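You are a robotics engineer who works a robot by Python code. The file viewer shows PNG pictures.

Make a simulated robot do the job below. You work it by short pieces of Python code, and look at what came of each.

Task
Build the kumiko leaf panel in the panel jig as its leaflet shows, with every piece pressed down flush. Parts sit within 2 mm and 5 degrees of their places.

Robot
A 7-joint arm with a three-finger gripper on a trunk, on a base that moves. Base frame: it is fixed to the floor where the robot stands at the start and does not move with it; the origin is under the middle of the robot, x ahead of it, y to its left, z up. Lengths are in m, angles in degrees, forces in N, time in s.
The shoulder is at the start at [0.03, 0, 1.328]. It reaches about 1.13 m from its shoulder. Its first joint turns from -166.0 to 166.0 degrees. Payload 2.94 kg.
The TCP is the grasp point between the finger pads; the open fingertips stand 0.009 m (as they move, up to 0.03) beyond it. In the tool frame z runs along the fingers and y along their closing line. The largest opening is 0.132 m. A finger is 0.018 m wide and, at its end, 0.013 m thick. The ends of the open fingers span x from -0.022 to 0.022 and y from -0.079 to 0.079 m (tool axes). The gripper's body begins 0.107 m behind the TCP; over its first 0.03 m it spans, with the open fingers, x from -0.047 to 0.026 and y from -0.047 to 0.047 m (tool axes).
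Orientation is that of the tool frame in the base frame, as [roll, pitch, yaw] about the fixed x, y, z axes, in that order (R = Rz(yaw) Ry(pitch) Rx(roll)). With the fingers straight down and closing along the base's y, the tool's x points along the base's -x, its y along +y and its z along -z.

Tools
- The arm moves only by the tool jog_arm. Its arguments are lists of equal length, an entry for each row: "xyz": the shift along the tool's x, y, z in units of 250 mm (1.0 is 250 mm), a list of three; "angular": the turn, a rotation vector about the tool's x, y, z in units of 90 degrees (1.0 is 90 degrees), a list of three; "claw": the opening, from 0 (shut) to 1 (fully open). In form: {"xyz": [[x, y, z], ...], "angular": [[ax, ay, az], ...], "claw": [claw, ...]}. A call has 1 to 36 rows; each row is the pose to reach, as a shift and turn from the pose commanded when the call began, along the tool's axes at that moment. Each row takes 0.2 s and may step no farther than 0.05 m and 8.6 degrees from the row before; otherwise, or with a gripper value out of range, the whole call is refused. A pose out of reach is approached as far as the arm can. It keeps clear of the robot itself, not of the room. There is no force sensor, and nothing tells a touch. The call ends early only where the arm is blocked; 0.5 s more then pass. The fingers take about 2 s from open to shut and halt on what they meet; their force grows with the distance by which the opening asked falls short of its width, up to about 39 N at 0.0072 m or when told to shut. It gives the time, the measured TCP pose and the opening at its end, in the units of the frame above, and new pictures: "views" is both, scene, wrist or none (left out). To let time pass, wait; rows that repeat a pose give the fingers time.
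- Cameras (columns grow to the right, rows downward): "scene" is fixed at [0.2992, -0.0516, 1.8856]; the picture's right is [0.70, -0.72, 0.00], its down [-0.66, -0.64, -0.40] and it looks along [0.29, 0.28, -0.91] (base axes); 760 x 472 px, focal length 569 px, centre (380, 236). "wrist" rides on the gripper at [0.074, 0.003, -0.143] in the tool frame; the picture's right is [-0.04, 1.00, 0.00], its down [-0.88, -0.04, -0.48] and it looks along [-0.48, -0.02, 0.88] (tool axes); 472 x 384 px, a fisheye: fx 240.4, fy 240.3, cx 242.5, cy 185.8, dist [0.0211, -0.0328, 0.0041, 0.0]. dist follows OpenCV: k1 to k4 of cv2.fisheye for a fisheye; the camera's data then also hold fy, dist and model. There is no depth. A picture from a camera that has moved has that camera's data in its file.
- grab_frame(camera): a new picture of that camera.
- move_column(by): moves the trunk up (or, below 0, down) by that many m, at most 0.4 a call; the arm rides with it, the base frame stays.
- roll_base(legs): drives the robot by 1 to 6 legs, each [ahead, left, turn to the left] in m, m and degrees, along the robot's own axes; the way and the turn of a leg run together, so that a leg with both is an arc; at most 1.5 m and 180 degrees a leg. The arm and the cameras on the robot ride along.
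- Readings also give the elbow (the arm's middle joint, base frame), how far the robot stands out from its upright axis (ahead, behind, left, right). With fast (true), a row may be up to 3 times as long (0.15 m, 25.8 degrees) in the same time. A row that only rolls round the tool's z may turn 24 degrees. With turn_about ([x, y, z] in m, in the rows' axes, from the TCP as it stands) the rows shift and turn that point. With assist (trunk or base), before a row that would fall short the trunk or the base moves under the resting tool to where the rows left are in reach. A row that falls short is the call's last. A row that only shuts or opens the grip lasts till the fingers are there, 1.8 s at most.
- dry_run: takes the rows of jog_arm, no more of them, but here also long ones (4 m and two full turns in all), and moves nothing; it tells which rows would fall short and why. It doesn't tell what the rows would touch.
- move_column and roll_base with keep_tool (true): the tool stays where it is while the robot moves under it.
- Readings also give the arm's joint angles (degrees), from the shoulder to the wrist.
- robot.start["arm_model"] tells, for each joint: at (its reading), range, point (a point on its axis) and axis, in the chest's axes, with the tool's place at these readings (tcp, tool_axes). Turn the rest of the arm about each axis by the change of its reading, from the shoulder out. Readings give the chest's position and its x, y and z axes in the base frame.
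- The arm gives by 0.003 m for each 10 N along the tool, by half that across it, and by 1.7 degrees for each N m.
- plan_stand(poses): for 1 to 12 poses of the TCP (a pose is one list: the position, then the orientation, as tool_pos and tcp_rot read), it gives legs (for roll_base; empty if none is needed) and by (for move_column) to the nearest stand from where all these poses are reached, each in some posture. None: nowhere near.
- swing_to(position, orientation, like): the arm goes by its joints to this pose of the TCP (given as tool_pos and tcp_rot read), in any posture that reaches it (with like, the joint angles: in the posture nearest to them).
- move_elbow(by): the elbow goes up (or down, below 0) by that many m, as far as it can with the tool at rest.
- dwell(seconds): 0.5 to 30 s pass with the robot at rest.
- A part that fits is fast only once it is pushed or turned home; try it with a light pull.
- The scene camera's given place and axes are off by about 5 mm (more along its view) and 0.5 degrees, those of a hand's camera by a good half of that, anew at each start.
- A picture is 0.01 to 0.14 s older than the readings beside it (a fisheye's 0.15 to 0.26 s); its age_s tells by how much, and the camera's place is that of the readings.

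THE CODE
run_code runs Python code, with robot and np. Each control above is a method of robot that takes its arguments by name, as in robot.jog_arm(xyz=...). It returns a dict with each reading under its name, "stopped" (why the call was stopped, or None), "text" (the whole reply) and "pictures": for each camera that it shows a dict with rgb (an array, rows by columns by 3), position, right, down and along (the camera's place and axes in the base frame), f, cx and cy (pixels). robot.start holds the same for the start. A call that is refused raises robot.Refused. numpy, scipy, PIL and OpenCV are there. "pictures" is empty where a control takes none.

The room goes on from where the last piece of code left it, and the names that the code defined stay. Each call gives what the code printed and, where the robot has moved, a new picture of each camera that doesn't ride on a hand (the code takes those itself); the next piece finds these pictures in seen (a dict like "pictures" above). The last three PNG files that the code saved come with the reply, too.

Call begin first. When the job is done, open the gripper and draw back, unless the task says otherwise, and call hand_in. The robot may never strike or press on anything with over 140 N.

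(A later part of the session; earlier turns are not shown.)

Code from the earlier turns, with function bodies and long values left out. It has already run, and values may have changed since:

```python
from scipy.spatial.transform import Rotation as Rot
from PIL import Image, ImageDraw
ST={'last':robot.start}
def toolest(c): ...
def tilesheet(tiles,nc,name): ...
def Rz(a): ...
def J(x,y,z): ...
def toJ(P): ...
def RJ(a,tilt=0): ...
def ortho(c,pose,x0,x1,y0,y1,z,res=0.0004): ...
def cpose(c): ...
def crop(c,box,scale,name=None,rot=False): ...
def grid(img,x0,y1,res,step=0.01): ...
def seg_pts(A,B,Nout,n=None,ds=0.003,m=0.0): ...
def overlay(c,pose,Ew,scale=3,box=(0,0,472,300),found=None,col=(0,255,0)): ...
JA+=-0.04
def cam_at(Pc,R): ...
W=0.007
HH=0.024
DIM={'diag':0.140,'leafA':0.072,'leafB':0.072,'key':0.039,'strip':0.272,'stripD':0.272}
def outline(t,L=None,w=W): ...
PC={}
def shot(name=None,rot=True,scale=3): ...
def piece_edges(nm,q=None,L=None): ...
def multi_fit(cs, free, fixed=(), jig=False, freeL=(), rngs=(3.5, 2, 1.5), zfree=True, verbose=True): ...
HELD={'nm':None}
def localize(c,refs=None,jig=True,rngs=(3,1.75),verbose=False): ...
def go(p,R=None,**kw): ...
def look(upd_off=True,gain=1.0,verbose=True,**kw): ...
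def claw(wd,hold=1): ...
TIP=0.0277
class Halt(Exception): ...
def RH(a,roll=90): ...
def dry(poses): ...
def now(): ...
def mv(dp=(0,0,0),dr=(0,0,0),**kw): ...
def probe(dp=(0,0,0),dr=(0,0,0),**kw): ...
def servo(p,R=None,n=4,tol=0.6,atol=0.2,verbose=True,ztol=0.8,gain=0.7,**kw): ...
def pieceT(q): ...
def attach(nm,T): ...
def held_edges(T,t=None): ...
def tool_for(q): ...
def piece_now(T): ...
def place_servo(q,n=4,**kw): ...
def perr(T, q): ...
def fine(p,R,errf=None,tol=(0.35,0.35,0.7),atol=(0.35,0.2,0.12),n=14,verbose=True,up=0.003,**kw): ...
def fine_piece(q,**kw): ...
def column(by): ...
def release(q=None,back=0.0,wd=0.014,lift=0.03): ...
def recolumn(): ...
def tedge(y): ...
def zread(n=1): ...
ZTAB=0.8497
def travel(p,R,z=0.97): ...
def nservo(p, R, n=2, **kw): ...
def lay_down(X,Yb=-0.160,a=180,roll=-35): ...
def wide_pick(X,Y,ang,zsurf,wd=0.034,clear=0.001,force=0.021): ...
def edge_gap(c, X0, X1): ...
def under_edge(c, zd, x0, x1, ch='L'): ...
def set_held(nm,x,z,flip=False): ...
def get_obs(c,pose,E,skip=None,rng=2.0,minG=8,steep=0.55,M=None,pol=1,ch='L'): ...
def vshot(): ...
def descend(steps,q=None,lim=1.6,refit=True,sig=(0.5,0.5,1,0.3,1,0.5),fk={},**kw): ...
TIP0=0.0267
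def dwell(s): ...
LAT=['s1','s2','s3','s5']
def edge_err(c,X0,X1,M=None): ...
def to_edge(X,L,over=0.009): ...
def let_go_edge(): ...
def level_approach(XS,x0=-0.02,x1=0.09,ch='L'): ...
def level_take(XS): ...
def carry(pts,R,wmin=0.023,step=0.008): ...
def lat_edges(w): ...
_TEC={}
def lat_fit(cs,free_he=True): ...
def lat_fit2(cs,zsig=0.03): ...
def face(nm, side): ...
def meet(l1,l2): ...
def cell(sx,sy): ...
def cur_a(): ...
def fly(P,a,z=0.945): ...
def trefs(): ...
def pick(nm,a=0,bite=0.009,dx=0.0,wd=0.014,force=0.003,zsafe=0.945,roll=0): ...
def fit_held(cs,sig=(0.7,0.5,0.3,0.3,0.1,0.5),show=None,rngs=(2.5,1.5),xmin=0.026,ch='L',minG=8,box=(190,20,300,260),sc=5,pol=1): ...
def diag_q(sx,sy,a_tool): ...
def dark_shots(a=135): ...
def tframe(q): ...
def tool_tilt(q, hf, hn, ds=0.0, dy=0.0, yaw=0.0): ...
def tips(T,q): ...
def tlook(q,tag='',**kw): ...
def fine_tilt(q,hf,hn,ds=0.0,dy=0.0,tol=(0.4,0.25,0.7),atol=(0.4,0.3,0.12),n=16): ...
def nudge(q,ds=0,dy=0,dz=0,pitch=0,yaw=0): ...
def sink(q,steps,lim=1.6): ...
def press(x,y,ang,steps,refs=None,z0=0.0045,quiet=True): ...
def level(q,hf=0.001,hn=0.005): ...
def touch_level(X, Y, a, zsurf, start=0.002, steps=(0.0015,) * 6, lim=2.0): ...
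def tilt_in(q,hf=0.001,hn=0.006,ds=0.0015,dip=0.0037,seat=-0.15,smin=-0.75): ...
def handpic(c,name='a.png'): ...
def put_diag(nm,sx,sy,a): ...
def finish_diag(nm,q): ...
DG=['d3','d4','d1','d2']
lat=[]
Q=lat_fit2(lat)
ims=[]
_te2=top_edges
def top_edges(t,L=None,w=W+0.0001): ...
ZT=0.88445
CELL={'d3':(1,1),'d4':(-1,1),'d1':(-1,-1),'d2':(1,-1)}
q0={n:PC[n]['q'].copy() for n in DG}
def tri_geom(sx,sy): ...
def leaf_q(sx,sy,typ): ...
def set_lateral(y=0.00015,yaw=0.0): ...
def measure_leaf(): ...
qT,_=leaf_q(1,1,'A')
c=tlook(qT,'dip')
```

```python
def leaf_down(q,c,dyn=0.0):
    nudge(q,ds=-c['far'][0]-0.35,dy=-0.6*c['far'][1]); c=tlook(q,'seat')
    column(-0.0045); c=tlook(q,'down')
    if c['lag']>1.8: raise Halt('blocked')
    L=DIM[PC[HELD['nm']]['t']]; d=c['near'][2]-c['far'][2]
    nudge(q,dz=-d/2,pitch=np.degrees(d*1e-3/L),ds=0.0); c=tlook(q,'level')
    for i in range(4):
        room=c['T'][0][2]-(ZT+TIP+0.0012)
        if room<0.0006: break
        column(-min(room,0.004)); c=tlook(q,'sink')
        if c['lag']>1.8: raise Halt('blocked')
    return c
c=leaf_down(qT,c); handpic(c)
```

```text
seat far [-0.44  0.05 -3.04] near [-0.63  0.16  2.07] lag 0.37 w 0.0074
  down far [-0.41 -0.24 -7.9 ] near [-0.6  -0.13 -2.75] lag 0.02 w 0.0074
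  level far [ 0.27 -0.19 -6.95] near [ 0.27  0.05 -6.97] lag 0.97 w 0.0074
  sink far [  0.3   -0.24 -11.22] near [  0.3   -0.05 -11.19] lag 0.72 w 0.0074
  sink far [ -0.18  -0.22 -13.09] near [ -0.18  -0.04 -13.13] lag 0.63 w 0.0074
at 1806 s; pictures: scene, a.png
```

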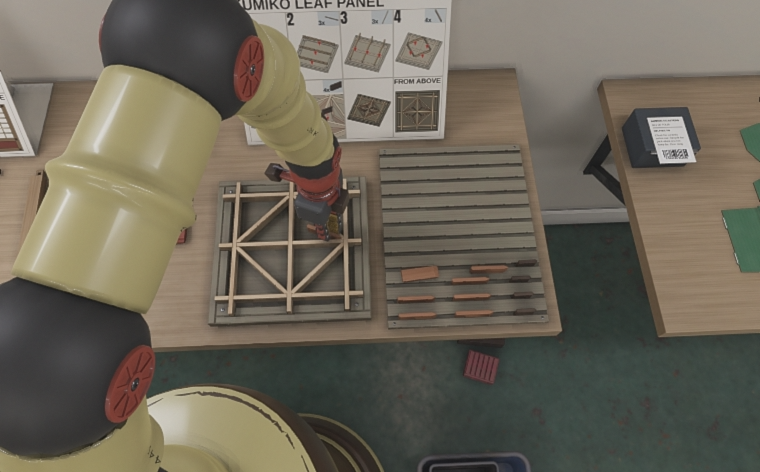

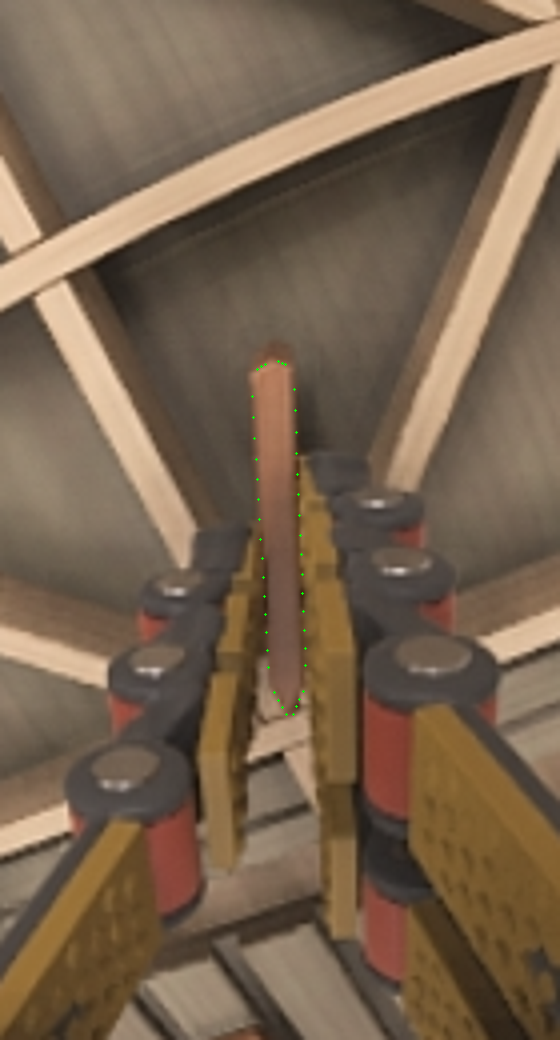

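```python
def survey(names,X,Y,a_list,z=0.93):
    vs=[]
    for a in a_list:
        # camera roughly above the point
        R=RJ(a); p=cam_at(J(X,Y,0),R)-R@[0.012,0,0]; fly(p,a,z); vs.append(vshot())
    q0={n:PC[n]['q'].copy() for n in names}
    multi_fit(vs,names,fixed=LAT,verbose=False,rngs=(3,2,1.5))
    for n in names:
        qn=PC[n]['nom']; d=Rz(qn[3]).T@(PC[n]['q'][:3]-qn[:3])*1000; da=PC[n]['q'][3]-qn[3]; L=DIM[PC[n]['t']]*500
        print(n,'along',round(d[0],2),'lat sharp',round(d[1]+L*np.radians(da),2),'lat blunt',round(d[1]-L*np.radians(da),2),'z',round(d[2],2),'ang',round(da,2))
    return vs
def cellpic(c,sx,sy,names,name='a.png',res=0.00012):
    x0,x1=sorted((-0.008*sx,0.112*sx)); y0,y1=sorted((-0.008*sy,0.112*sy))
    im=Image.fromarray(ortho(c,c['pose'],x0,x1,y0,y1,ZT,res)); d=ImageDraw.Draw(im)
    for n in names:
        q=PC[n]['nom']; o=outline(PC[n]['t']); P=np.c_[o,np.zeros(len(o))]@Rz(q[3]).T+[q[0],q[1],0]
        for p_ in P: X=(p_[0]-x0)/res;Y=(y1-p_[1])/res; d.ellipse([X-2,Y-2,X+2,Y+2],fill=(0,255,0))
    im.save(name)
PC['l3']['nom']=qT.copy()
release(qT,wd=0.0105,lift=0.025); PC['l3']['ref']=False
vs=survey(['l3'],0.055,0.025,[-22.5,45,110])
cellpic(vs[1],1,1,['l3'])
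```

```text
l3 along -2.81 lat sharp -0.34 lat blunt -1.04 z -4.28 ang 0.57
at 1817 s; pictures: scene, a.png
```

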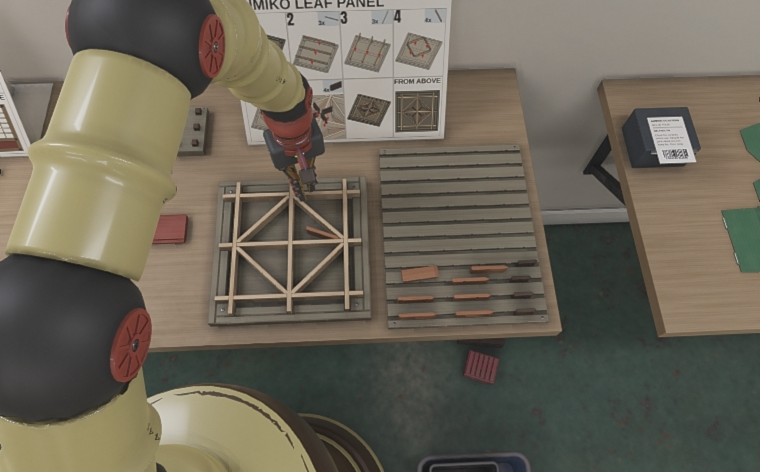

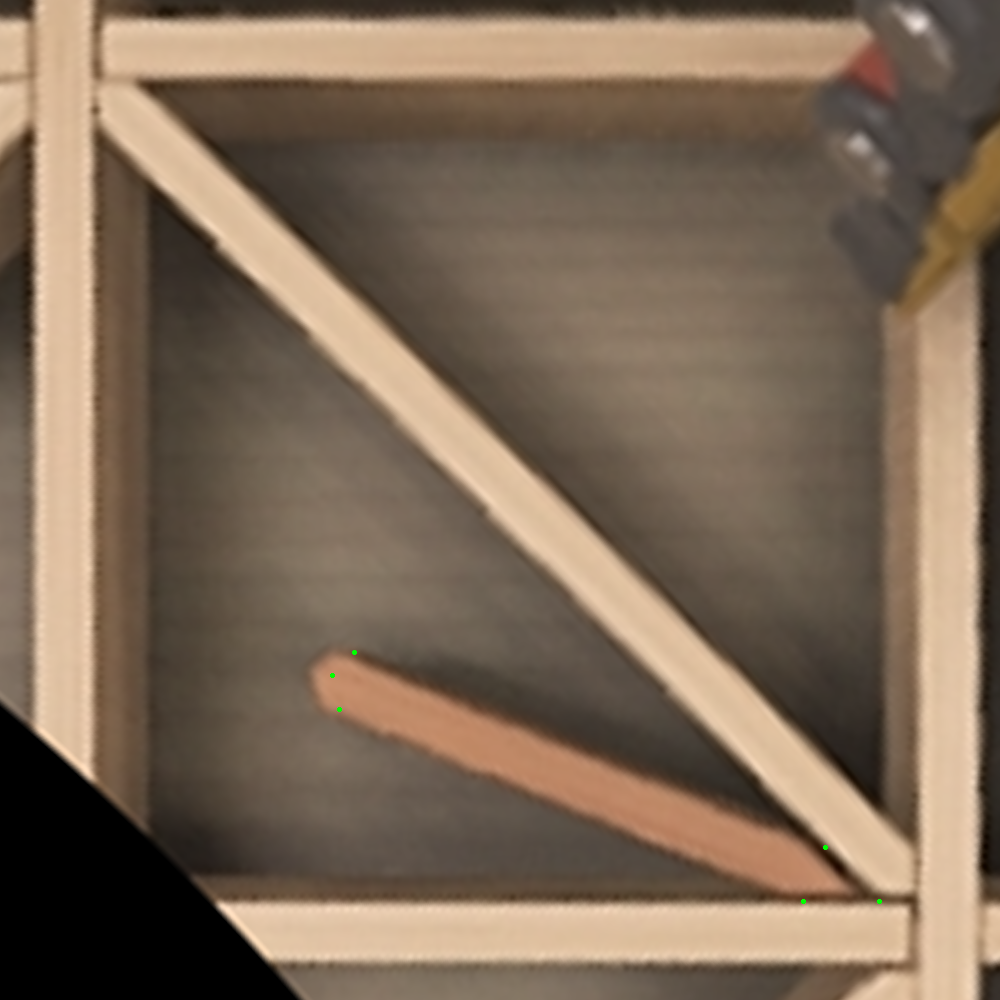

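```python
def survey(names,X,Y,a_list,z=0.93):
    vs=[]
    for a in a_list:
        R=RJ(a); p=cam_at(J(X,Y,0),R)-R@[0.012,0,0]; fly(p,a,z); vs.append(vshot())
    for n in names: PC[n]['q'][2]=ZT-0.0004
    multi_fit(vs,names,fixed=LAT,verbose=False,rngs=(4,2,1.5),zfree=False)
    for n in names: report(n)
    return vs
def report(n):
    qn=PC[n]['nom']; d=Rz(qn[3]).T@(PC[n]['q'][:3]-qn[:3])*1000; da=PC[n]['q'][3]-qn[3]; L=DIM[PC[n]['t']]*500
    o=(d[0],d[1]+L*np.radians(da),d[1]-L*np.radians(da))
    print(n,'along %.2f lat sharp %.2f lat blunt %.2f'%o); return o
def drag(nm,ds,dy,a=None,back=0.010,over=0.0009):
    q=PC[nm]['q']; a=q[3] if a is None else a; R=RJ(a); Rq=Rz(JA+q[3])
    P=J(q[0],q[1],ZT+TIP0-0.0003)+Rq@[-back,0,0]
    if ST['claw']>0: claw(0.0)
    fly(P,a,0.93); recolumn(); c=servo(P+[0,0,0.003],R,n=4,tol=0.5,ztol=0.6,atol=0.5,verbose=False,step=0.01)
    dz=c['T'][0][2]-P[2]+over; column(-dz); dwell(0.5); c0=look(upd_off=False,verbose=False,refs=LAT,jig=False)
    p,R=ST['want']; go(p+Rq@[ds*1e-3,dy*1e-3,0],R,step=0.0012); dwell(0.6); c1=look(upd_off=False,verbose=False,refs=LAT,jig=False)
    print(' drag',np.round(Rq.T@(c1['T'][0]-c0['T'][0])*1000,2),'tip',round((c0['T'][0][2]-ZT-TIP0)*1000,2),'lag',round((c0['T'][0][2]-p[2])*1000,2))
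    column(dz); p,R=ST['want']; go(p+[0,0,0.015],R,step=0.008)
multi_fit(vs,[],fixed=LAT,verbose=False) if False else None
PC['l3']['q'][2]=ZT-0.0004; multi_fit(vs,['l3'],fixed=LAT,verbose=False,zfree=False); o=report('l3')
drag('l3',-o[0]+0.8,0.3-o[2])
vs=survey(['l3'],0.055,0.025,[-22.5,45])
cellpic(vs[1],1,1,['l3'],res=0.00016)
```

```text
l3 along -2.42 lat sharp -0.16 lat blunt -0.81
 drag [ 2.81  1.03 -0.03] tip -0.25 lag 1.2
l3 along -1.70 lat sharp -0.23 lat blunt -0.68
at 1839 s; pictures: scene, a.png
```

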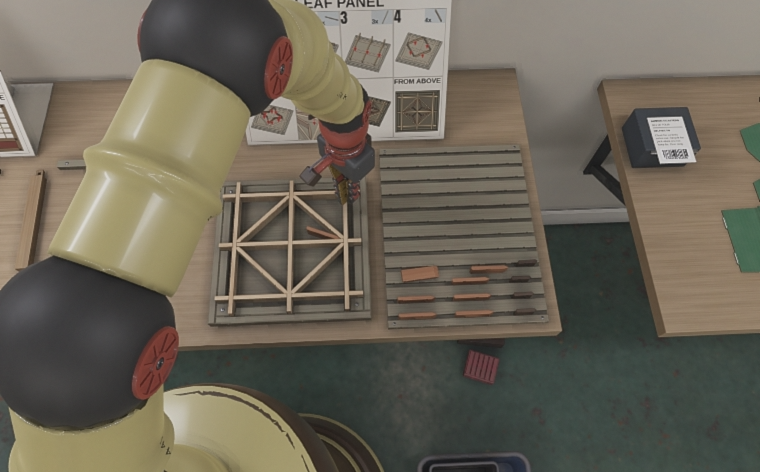

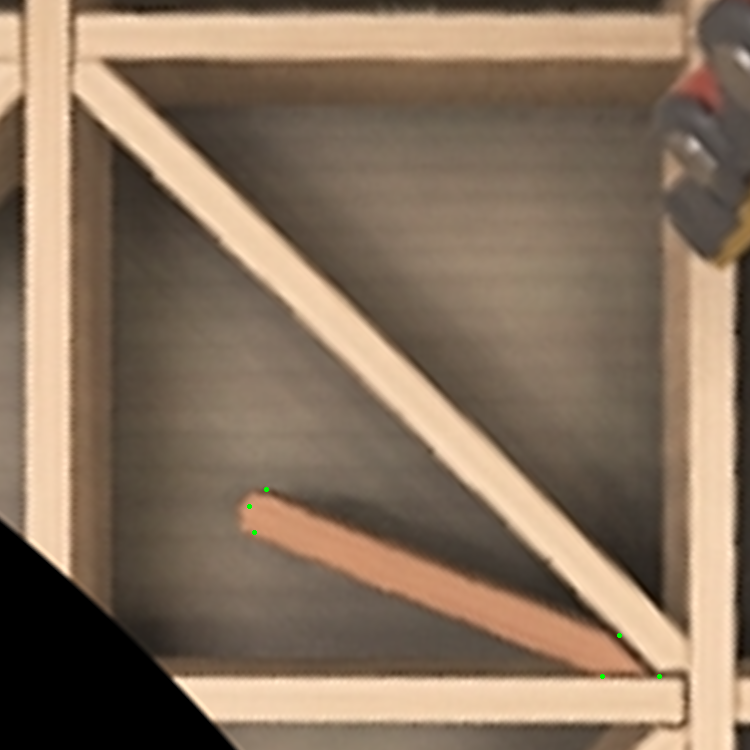

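```python
def topview(X,Y,a,z=0.915,tilt=0):
    R=RJ(a,tilt); p=cam_at(J(X,Y,0),R); fly(p,a,0.93); p[2]=z; go(p,R); c=vshot(); localize(c,refs=LAT,jig=False); return c
c=topview(0.092,0.006,-22.5,0.918); c2=topview(0.092,0.006,67.5,0.918)
ims=[np.array(grid(ortho(k,k['pose'],0.075,0.112,-0.008,0.022,ZT,0.00005),0.075,0.022,0.00005,0.005))[:600,:740] for k in (c,c2)]
Image.fromarray(np.hstack(ims)).save('a.png')
print(tri_geom(1,1)[1]*1000)
```

```text
[97.9711  3.6163]
at 1848 s; pictures: scene, a.png
```

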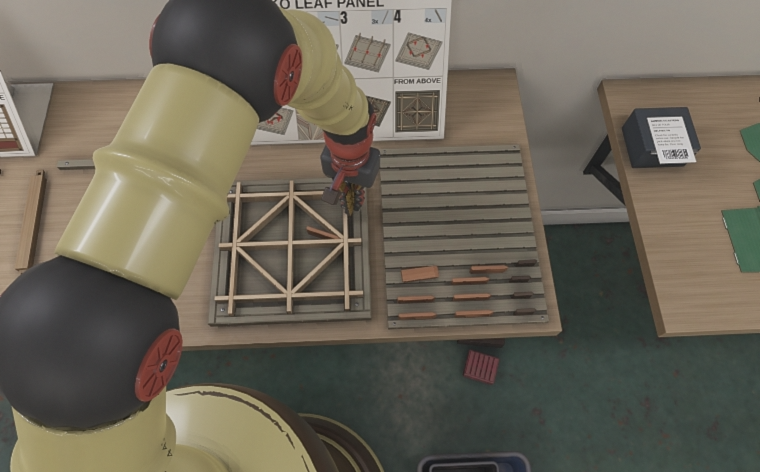

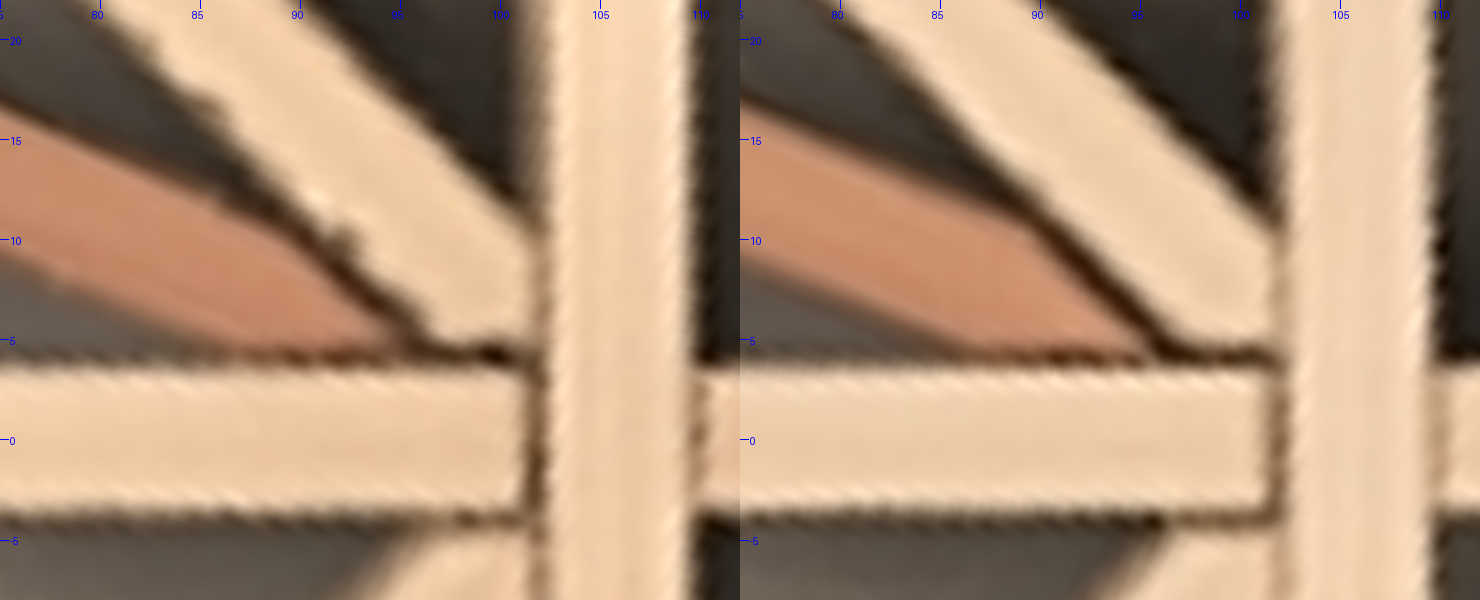

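```python
_held_edges=held_edges
def held_edges(T,t=None):
    t=t or PC[HELD['nm']]['t']
    if not (t.startswith('leaf') or t=='key'): return _held_edges(T,t)
    E=top_edges(t).copy(); sx=np.sign(T[1][0,0])
    near=(E[:,0]*sx>0)&(np.abs(E[:,3])<0.99); B=E[near].copy(); B[:,2]=-HH+0.0003
    E=np.r_[E[~near],B,B+[0,0,0,0,0,0,0,0,0]]
    return np.c_[E[:,:3]@T[1].T+T[0],E[:,3:6]@T[1].T,E[:,6:9]@T[1].T]
def measure_leaf():
    fit_held(dark_shots(135),sig=(2,0.3,0.05,0.3,0.02,0.15),ch='R',xmin=0.021,show='b.png',box=(205,95,285,225),sc=5,minG=5)
    HELD['T0']=HELD['T']
def leaf_down(q,c,s_end=0.0,dy_end=0.0):
    nudge(q,ds=-c['far'][0]-0.1,dy=-0.6*c['far'][1]); c=tlook(q,'seat')
    column(-0.0045); c=tlook(q,'down')
    if c['lag']>1.8: raise Halt('blocked')
    L=DIM[PC[HELD['nm']]['t']]; d=c['near'][2]-c['far'][2]
    nudge(q,dz=-d/2,pitch=np.degrees(d*1e-3/L),ds=-0.2); c=tlook(q,'level')
    for i in range(5):
        room=c['T'][0][2]-(ZT+0.0283)
        if room<0.0005: break
        column(-min(room,0.005)); c=tlook(q,'sink')
        if c['lag']>1.8: raise Halt('blocked')
    for i in range(5):
        es=c['far'][0]-s_end; ey=c['near'][1]-dy_end
        if abs(es)<0.35 and abs(ey)<0.4: break
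        nudge(q,ds=-np.sign(es)*max(abs(es),0.5)*(abs(es)>=0.35),dy=-np.sign(ey)*max(abs(ey),0.4)*(abs(ey)>=0.4)); c=tlook(q,'trim')
    return c
def leaf_in(nm,sx,sy,typ,ds=0.002):
    q,_=leaf_q(sx,sy,typ); ST['q']=q; PC[nm]['nom']=q.copy(); fly(J(q[0],q[1],0),q[3],0.945)
    c=fine_tilt(q,0.001,0.006,ds=ds,tol=(0.6,0.35,0.8),atol=(0.4,0.4,0.25))
    if not c['good']: raise Halt('no fine')
    column(-0.0037-(c['T'][0][2]-ST['want'][0][2])); c=tlook(q,'dip')
    return q,leaf_down(q,c)
pick('l6',a=0,bite=0.0045,dx=-0.0016)
touch_level(0.053,-0.1062,180,ZT,lim=1.4,steps=(0.001,)*8); measure_leaf(); set_lateral()
qT,c=leaf_in('l6',-1,1,'A'); handpic(c)
```

```text
at [338.14 -86.63 899.79] err [-0.11 -0.19 -0.78] aerr [ 0.05  0.16 -0.2 ] w 0.0141
grip 0.0067
 touch lag 1.74 z 21.15 was 22.42 pitch -0.16 was -0.16
in hand [-1.1  -0.   21.15] yaw -0.01 pitch -0.16 D [ 0.67 -0.18  0.   -0.03 -0.   -0.01] n 17
 fine 11 pos [-0.48  0.07  0.11] [-0.01  0.09  0.1 ] OK
  dip far [ 1.68 -0.12 -2.75] near [1.52 0.01 2.12] lag 0.0 w 0.0067
  seat far [ 0.35 -0.17 -2.47] near [ 0.19 -0.04  2.36] lag 0.26 w 0.0067
  down far [ 0.25 -0.14 -7.09] near [ 0.08  0.   -2.22] lag 0.16 w 0.0067
  level far [ 0.44 -0.08 -6.88] near [ 0.44  0.13 -6.94] lag 0.34 w 0.0067
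  sink far [ -0.08  -0.33 -12.74] near [ -0.08  -0.06 -12.76] lag -0.5 w 0.0067
  sink far [  0.58  -0.02 -16.6 ] near [  0.58   0.25 -16.57] lag -0.23 w 0.0067
  trim far [ -0.38  -0.43 -16.5 ] near [ -0.38  -0.15 -16.4 ] lag -0.1 w 0.0067
  trim far [  0.13  -0.2  -16.63] near [  0.12   0.11 -16.7 ] lag -0.32 w 0.0067
at 1925 s; pictures: scene, b.png, a.png
```

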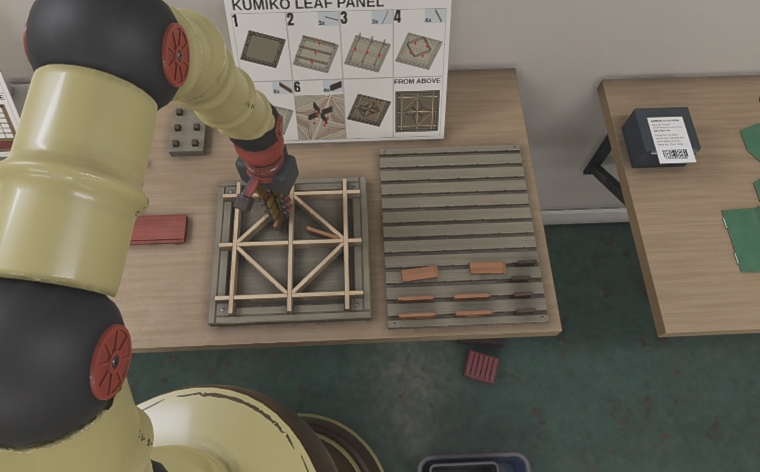

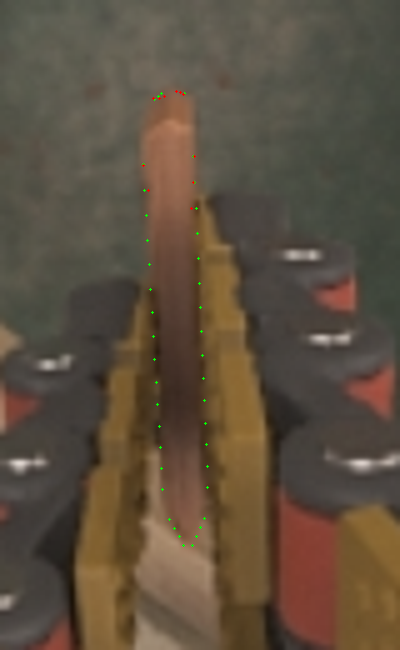

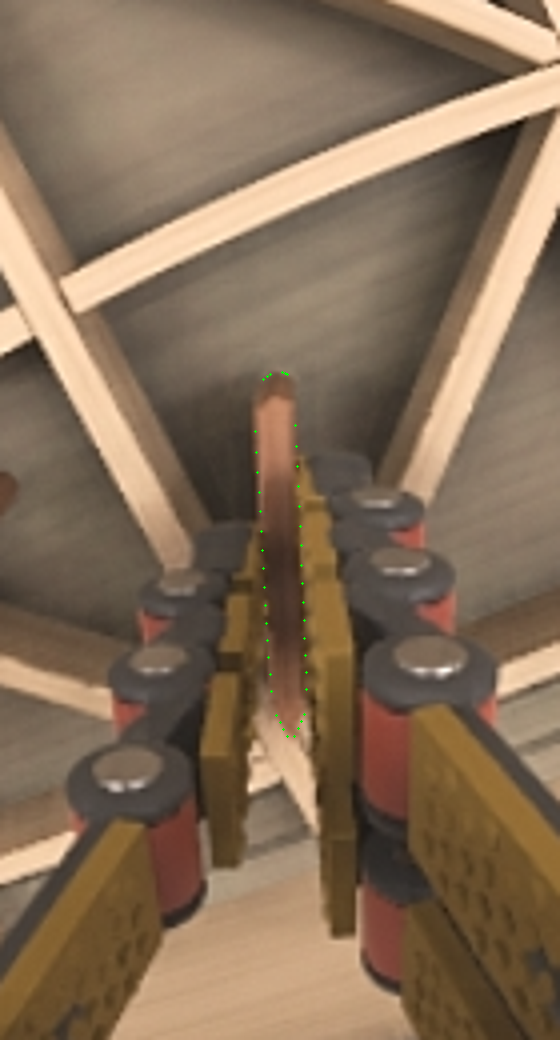

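```python
PC['l7']['held']=True
release(qT,wd=0.012,lift=0.025); PC['l6']['ref']=False
vs=survey(['l6'],-0.025,0.055,[67.5,150])
cellpic(vs[1],-1,1,['l6'],res=0.00016)
fly(J(0.33,0.0,0),90,0.95); claw(0.132); go(J(0.33,0.0,0.93),RJ(90)); c=vshot(); localize(c)
grid(ortho(c,c['pose'],0.19,0.48,-0.10,-0.02,0.868,0.0002),0.19,-0.02,0.0002,0.01).save('b.png')
```

```text
l6 along -0.97 lat sharp 0.58 lat blunt -0.17
at 1943 s; pictures: scene, a.png, b.png
```

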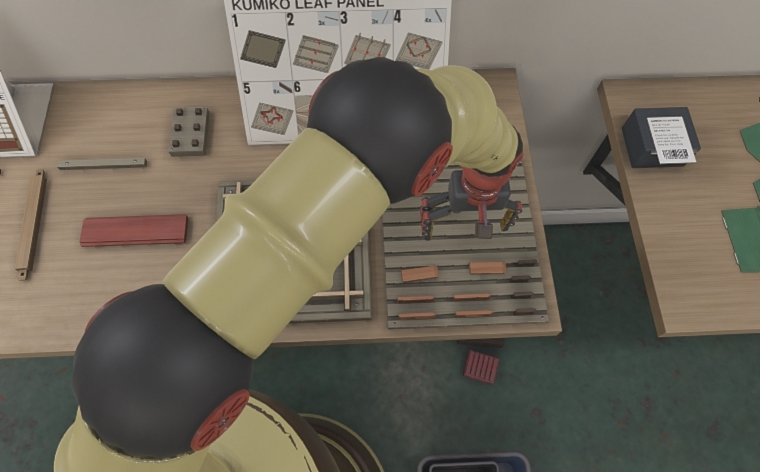

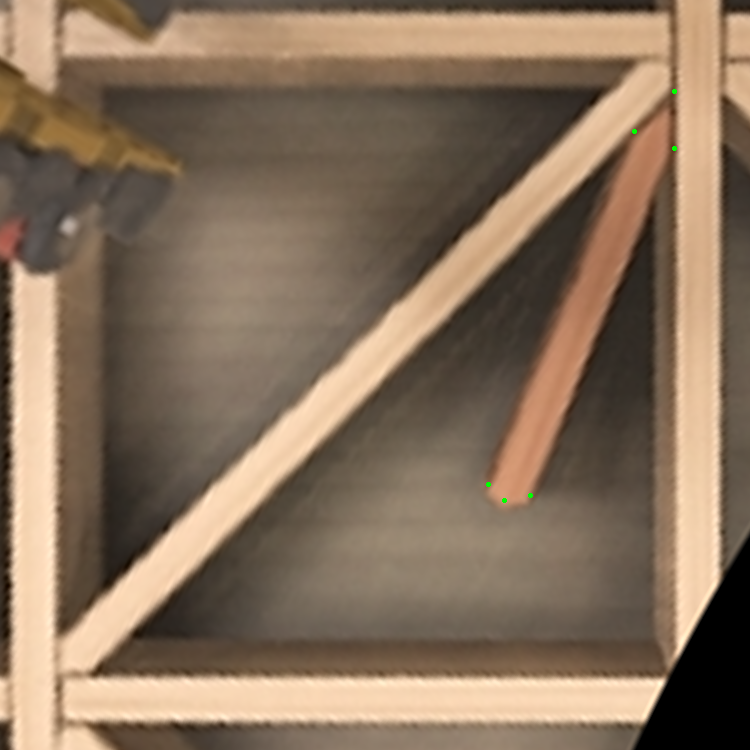

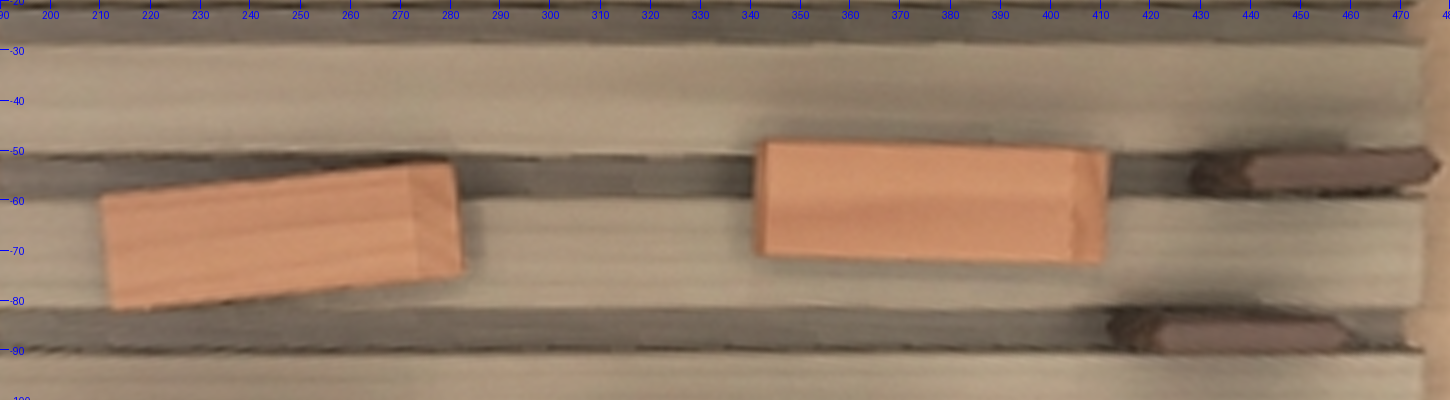

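```python
def put_leafA(nm,sx,sy):
    pick(nm,a=0,bite=0.0045,dx=-0.0016)
    touch_level(0.053,-0.1062,180,ZT,lim=1.4,steps=(0.001,)*8); measure_leaf(); set_lateral()
    q,c=leaf_in(nm,sx,sy,'A'); 
    release(q,wd=0.012,lift=0.025); PC[nm]['ref']=False
    a=q[3]; vs=survey([nm],q[0]*0.85,q[1]*0.85,[a,a-70]); return vs
vs=put_leafA('l2',-1,-1); cellpic(vs[1],-1,-1,['l2'],res=0.0002)
```

```text
at [ 232.47 -119.08  900.69] err [-0.33 -0.52  0.58] aerr [0.09 0.12 0.21] w 0.0139
grip 0.0076
 touch lag 1.85 z 20.63 was 23.78 pitch -0.18 was -0.12
in hand [-1.55  0.1  20.63] yaw -0.04 pitch -0.18 D [ 0.44 -0.38  0.   -0.02 -0.   -0.04] n 16
 fine 3 pos [-0.29 -0.21 -0.24] [0.17 0.08 0.12] OK
  dip far [ 1.75 -0.9  -2.48] near [ 1.58 -0.78  2.45] lag -0.05 w 0.0076
  seat far [-0.44  0.02 -3.34] near [-0.6   0.14  1.46] lag -0.97 w 0.0076
  down far [-0.22  0.04 -7.01] near [-0.38  0.17 -2.21] lag -0.15 w 0.0076
  level far [ 0.    0.13 -8.08] near [ 0.    0.38 -7.92] lag -1.14 w 0.0076
  sink far [  0.33   0.06 -13.14] near [  0.33   0.33 -12.92] lag -1.17 w 0.0076
  sink far [  0.5    0.06 -15.73] near [  0.5    0.31 -15.51] lag -0.45 w 0.0076
  sink far [ -0.03  -0.13 -16.7 ] near [ -0.04   0.14 -16.49] lag -0.7 w 0.0076
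l2 along 0.61 lat sharp 0.32 lat blunt -0.69
at 2017 s; pictures: scene, b.png, a.png
```

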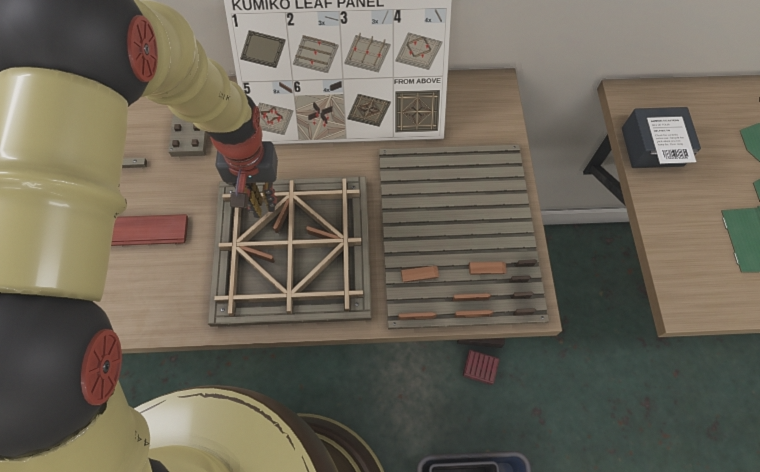

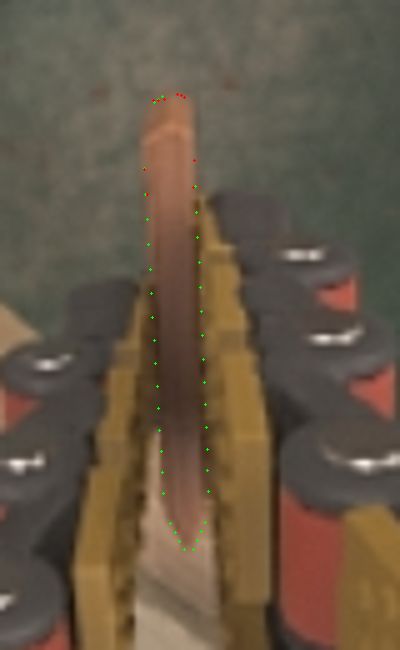

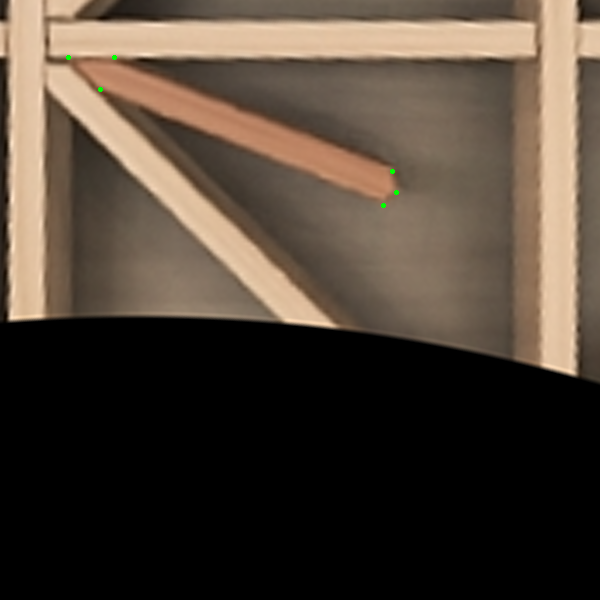

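```python
q_,_=leaf_q(1,-1,'A')
pick('l5',a=0,bite=0.0045,dx=-0.0016)
touch_level(0.053,-0.1062,180,ZT,lim=1.4,steps=(0.001,)*8); measure_leaf(); set_lateral()
fly(J(q_[0],q_[1],0),235,0.945); print(ST['last']['joint angles'],ST['last']["joints allow a turn about the tool's z of"])
p_,R_=tool_tilt(q_,0.001,0.006,0.002); print(dry([(p_+[0,0,0.01],R_),(p_+[0,0,0.003],Rz(3.5)@R_),(p_-[0,0,0.02],R_)]))
```

```text
at [ 338.99 -119.28  899.82] err [ 0.84 -0.64 -0.53] aerr [0.06 0.   0.09] w 0.0146
grip 0.0071
 touch lag 2.17 z 20.84 was 22.67 pitch -0.06 was -0.0
in hand [-1.43  0.39 20.84] yaw -0.01 pitch -0.06 D [-0.67 -0.23  0.   -0.41 -0.   -0.01] n 16
[39.2, 16.9, 46.0, 104.9, -0.3, 12.1, -159.6] [330.0, -10.0]
every row is in reach
at 2061 s; pictures: scene, b.png
```

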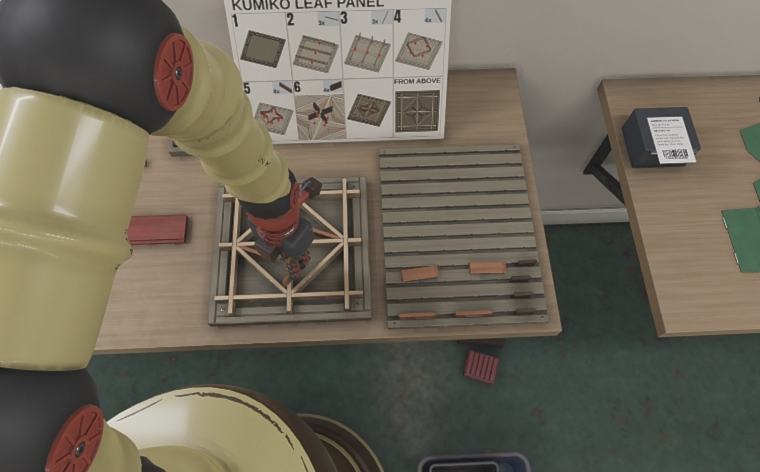

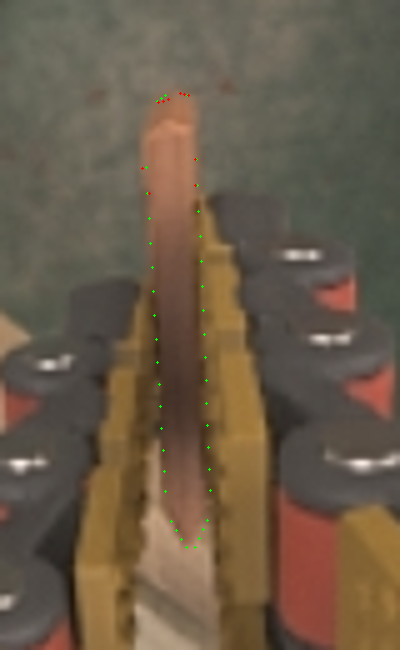

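```python
def tframe(q):
    sx=-1 if (PC[HELD['nm']]['t'].startswith('leaf')) else HELD.get('sx',np.sign(HELD['T'][1][0,0]))
    return J(q[0],q[1],ZT),Rz(JA+q[3]+(0 if sx>0 else 180)),sx
def stand_down(X,Y,ang,zs=0.8613):
    q=np.array([X,Y,zs+HH,ang]); p,R=tool_for(q); a=(np.degrees(np.arctan2(*(-(Rz(-JA)@R)[1::-1,0])))+90)%360-90
    fly(p,a,0.945); recolumn(); c=servo(p+[0,0,0.003],R,n=2,tol=1,atol=0.5,verbose=False,step=0.01)
    for i in range(8):
        z0=c['T'][0][2]; column(-0.001); dwell(0.5); c=look(upd_off=False,verbose=False)
        if c['T'][0][2]-ST['want'][0][2]>0.0012 and i>1: break
    pn=piece_now(c['T']); print('stand',np.round(pn,2)); column(0.0008)
    release(np.array([pn[0]*1e-3,pn[1]*1e-3,pn[2]*1e-3,pn[3]]),wd=0.014,lift=0.04)
stand_down(0.25,0.057,0); PC['l5']['ref']=False
fly(J(0.25,0.10,0),90,0.94); c=vshot(); localize(c)
grid(ortho(c,c['pose'],0.20,0.30,0.04,0.075,PC['l5']['q'][2],0.0001),0.20,0.075,0.0001,0.01).save('a.png')
```

```text
stand [250.1   57.93 885.46  -0.22  -0.01  -0.04]
at 2086 s; pictures: scene, a.png
```

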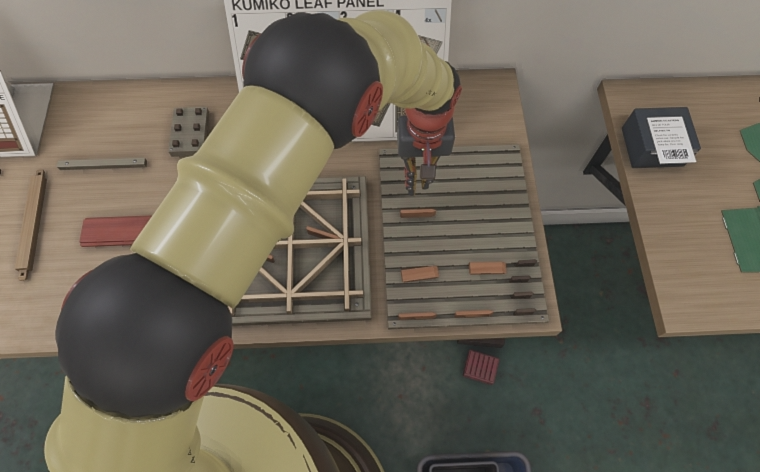

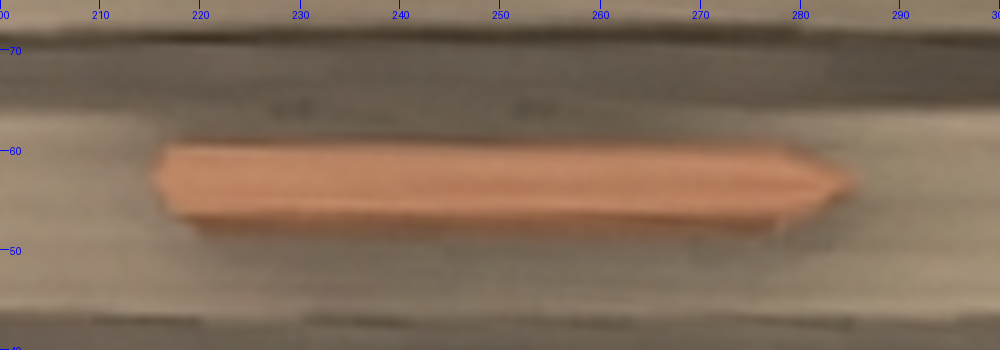

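```python
PC['l5']['q']=np.array([0.2506,0.057,0.885,-0.2])
def measure_leaf():
    set_lateral(); fit_held(dark_shots(135),sig=(2,0.15,0.05,0.7,0.02,0.15),ch='R',xmin=0.021,show='b.png',box=(205,95,285,225),sc=5,minG=5)
    HELD['T0']=HELD['T']
def leaf_in(nm,sx,sy,typ,ds=0.002):
    q,_=leaf_q(sx,sy,typ); ST['q']=q; PC[nm]['nom']=q.copy()
    a=q[3] if HELD['T'][1][0,0]<0 else (q[3]+180+90)%360-90
    fly(J(q[0],q[1],0),a,0.945)
    c=fine_tilt(q,0.001,0.006,ds=ds,tol=(0.6,0.35,0.8),atol=(0.4,0.4,0.25))
    if not c['good']: raise Halt('no fine')
    column(-0.0037-(c['T'][0][2]-ST['want'][0][2])); c=tlook(q,'dip')
    return q,leaf_down(q,c)
pick('l5',a=180,bite=0.0055,dx=-0.0016)
touch_level(0.053,-0.1062,180,ZT,lim=1.4,steps=(0.001,)*8); measure_leaf()
qT,c=leaf_in('l5',1,-1,'A'); handpic(c,'c.png')
release(qT,wd=0.012,lift=0.025)
vs=survey(['l5'],qT[0]*0.85,qT[1]*0.85,[67.5,0]); cellpic(vs[1],1,-1,['l5'],res=0.0002)
```

```text
at [248.05  56.55 909.66] err [-0.95 -0.45  2.46] aerr [ 0.2  -0.16  0.06] w 0.0139
grip 0.0072
 touch lag 1.6 z 24.27 was 24.67 pitch 0.07 was -0.16
in hand [ 2.82 -0.06 24.27] yaw -0.07 pitch 0.07 D [ 0.33 -0.21 -0.    2.73 -0.   -0.07] n 19
 fine 1 pos [ 0.32 -0.21 -0.48] [-0.25 -0.07 -0.03] OK
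  dip far [ 1.85 -0.36 -2.83] near [ 1.67 -0.38  2.24] lag -0.56 w 0.0072
  seat far [ 1.06  0.45 -2.39] near [0.88 0.45 2.67] lag -0.13 w 0.0072
  down far [ 1.15  0.49 -6.9 ] near [ 0.96  0.51 -1.84] lag -0.14 w 0.0072
  level far [ 1.44  1.26 -7.59] near [ 1.44  1.21 -7.76] lag -0.92 w 0.0072
  sink far [  1.22   0.85 -12.09] near [  1.22   0.79 -12.23] lag -0.4 w 0.0072
  sink far [  1.18   0.68 -17.38] near [  1.18   0.64 -17.51] lag -0.69 w 0.0072
  sink far [  1.37   1.24 -19.8 ] near [  1.37   1.23 -19.97] lag -0.63 w 0.0072
  trim far [  0.61  -0.29 -19.53] near [  0.61  -0.34 -19.71] lag -0.37 w 0.0072
  trim far [ -0.53   0.06 -19.81] near [ -0.53  -0.04 -19.93] lag -0.62 w 0.0072
  trim far [ -0.59   0.07 -19.85] near [ -0.59  -0.03 -19.97] lag -0.66 w 0.0072
  trim far [ -0.06   0.14 -19.91] near [ -0.06   0.1  -20.1 ] lag -0.76 w 0.0072
l5 along -1.25 lat sharp -0.87 lat blunt -0.02
at 2149 s; pictures: scene, b.png, c.png, a.png
```

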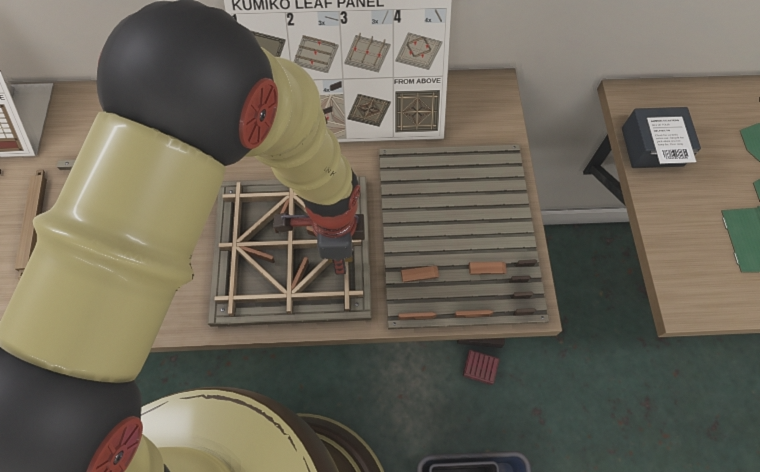

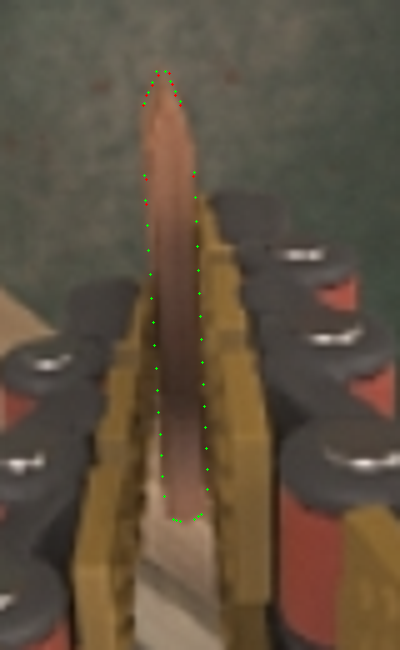

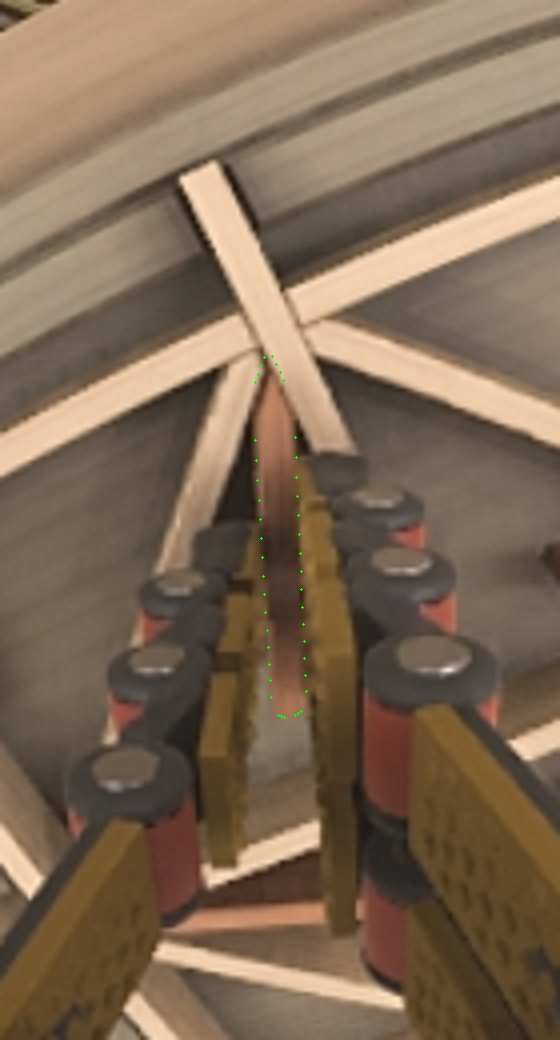

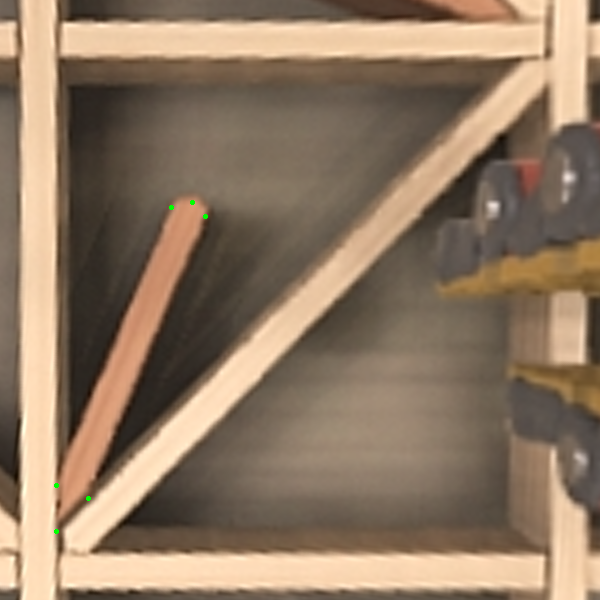

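```python
def wide_take(X,Y,ang,zs,force=0.0218):
    fly(J(X,Y,0),ang,0.935); claw(0.032); recolumn()
    c=servo(J(X,Y,zs+0.0298+0.012),RJ(ang),n=3,tol=0.8,atol=0.5,verbose=False)
    go(J(X,Y,zs+0.0298+0.002),step=0.004); dwell(0.8); c=look(upd_off=False); lag0=c['err'][0][2]
    for i in range(7):
        column(-0.0008); dwell(0.5); c=look(upd_off=False,verbose=False)
        if c['err'][0][2]-lag0>0.9 and c['T'][0][2]<zs+0.0298+0.0015: break
    print(' down at',round(c['T'][0][2]*1000,2),'lag',round(c['err'][0][2]-lag0,2)); column(0.0006)
    claw(force); dwell(0.8); w_=ST['last']['gripper_width']; print('wide grip',w_)
    if not 0.0224<w_<0.0255: raise Halt('bad wide grip')
    column(0.004); dwell(1.5); c=shot(); crop(c,(190,80,295,230),4,'b.png'); return c
def carry(pts,wmin,step=0.008):
    for P,a in pts:
        go(P,RJ(a),step=step,astep=4); dwell(0.5); w_=ST['last']['gripper_width']
        if w_<wmin: raise Halt('lost? %.4f'%w_)
    print('carried',w_)
def back_path(z=0.908): return [(J(0.22,0.185,z),180),(J(0.0,0.185,z),180),(J(-0.185,0.18,z),180),(J(-0.185,-0.04,z),180),(J(-0.24,-0.11,0.90),180),(J(-0.40,-0.15,ZTAB+0.0298+0.008),180)]
c=wide_take(0.2465-0.0016,-0.0669,5.3,0.8615); w0_=c['w']
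carry([(J(0.245,-0.067,0.905),5.3),(J(0.27,0.05,0.905),90),(J(0.26,0.13,0.905),180)]+back_path(),w0_-0.0008)
c=to_edge(-0.40,0.07,over=0.0085)
grid(ortho(c,cpose(c),-0.46,-0.31,-0.21,-0.15,ZTAB+0.01,0.00015),-0.46,-0.15,0.00015,0.01).save('a.png')
```

```text
at [245.09 -67.56 893.68] err [ 0.19 -0.66  0.38] aerr [ 0.14 -0.01 -0.33] w 0.031
 down at 892.0 lag 1.53
wide grip 0.0234
carried 0.0234
 edge err [0.8  1.16 0.5 ] [ 0.22 -0.23 -0.24] -0.24 30
 edge err [-0.99  0.28  0.01] [ 0.23 -0.23 -0.25] -0.37 30
at 2215 s; pictures: scene, b.png, a.png
```

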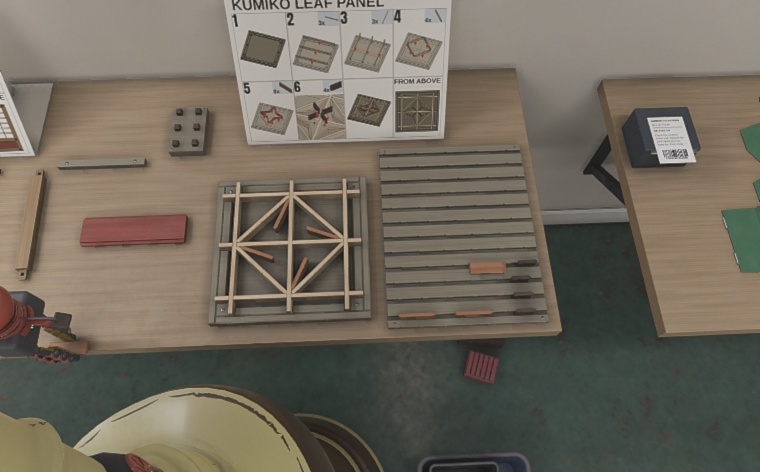

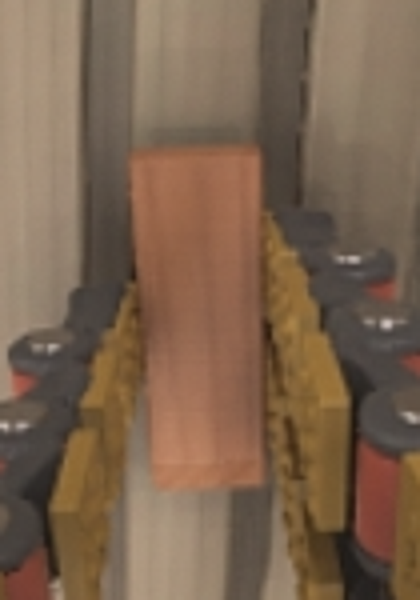

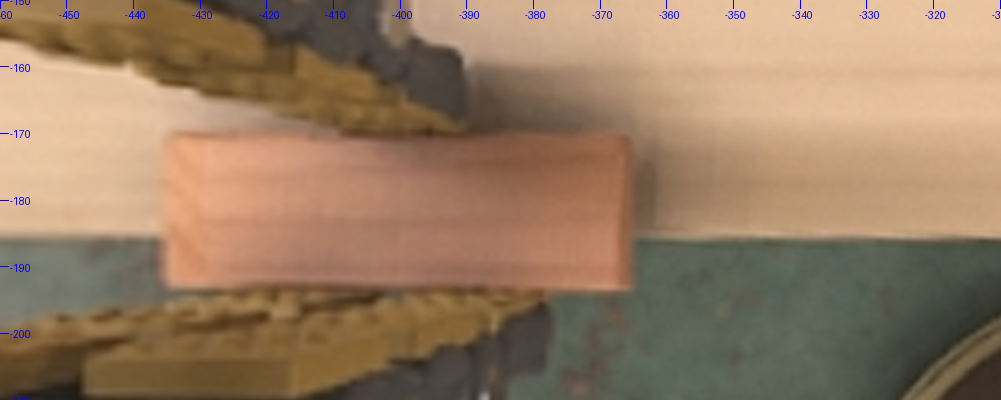

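```python
def level_approach(XS,x0=-0.02,x1=0.03,ch='L',yt=-0.2147):
    claw(0.016); recolumn()
    go(J(XS,-0.20,0.93),RH(180,30)); go(J(XS,-0.245,0.90),RH(180,60)); go(J(XS,-0.245,0.8537),RH(180,90))
    c=nservo(J(XS,-0.232,0.8537),RH(180,90),n=3); u=under_edge(c,0.0388,x0,x1,ch); print(u)
    if abs(u[0]-3.7)>2.2: crop(c,(190,80,295,230),5,'b.png'); raise Halt('level offset')
    go(J(XS,yt,0.8537),RH(180,90),step=0.004); dwell(0.8); c=shot(); u=under_edge(c,0.0215,x0,x1,ch); yt=toJ(toolest(c)[0])[1]; print(round(yt*1000,2),u)
    if abs(u[0]-3.8)>0.3: column((3.8-u[0])*1e-3); dwell(0.8); c=shot(); print(under_edge(c,0.0215,x0,x1,ch))
    return c
column(-0.0006); c=let_go_edge()
grid(ortho(c,cpose(c),-0.46,-0.31,-0.21,-0.15,ZTAB+0.007,0.0002),-0.46,-0.15,0.0002,0.01).save('a.png')
c=level_approach(-0.399,ch='RG'); crop(c,(190,80,295,230),5,'b.png')
```

```text
n-servo err [0.1  0.38 0.06] [0.1  0.03 0.02]
(np.float64(3.27), np.float64(0.28), np.int64(20))
-214.06 (np.float64(2.52), np.float64(-0.13), np.int64(20))
(np.float64(3.76), np.float64(0.39), np.int64(20))
at 2234 s; pictures: scene, a.png, b.png
```

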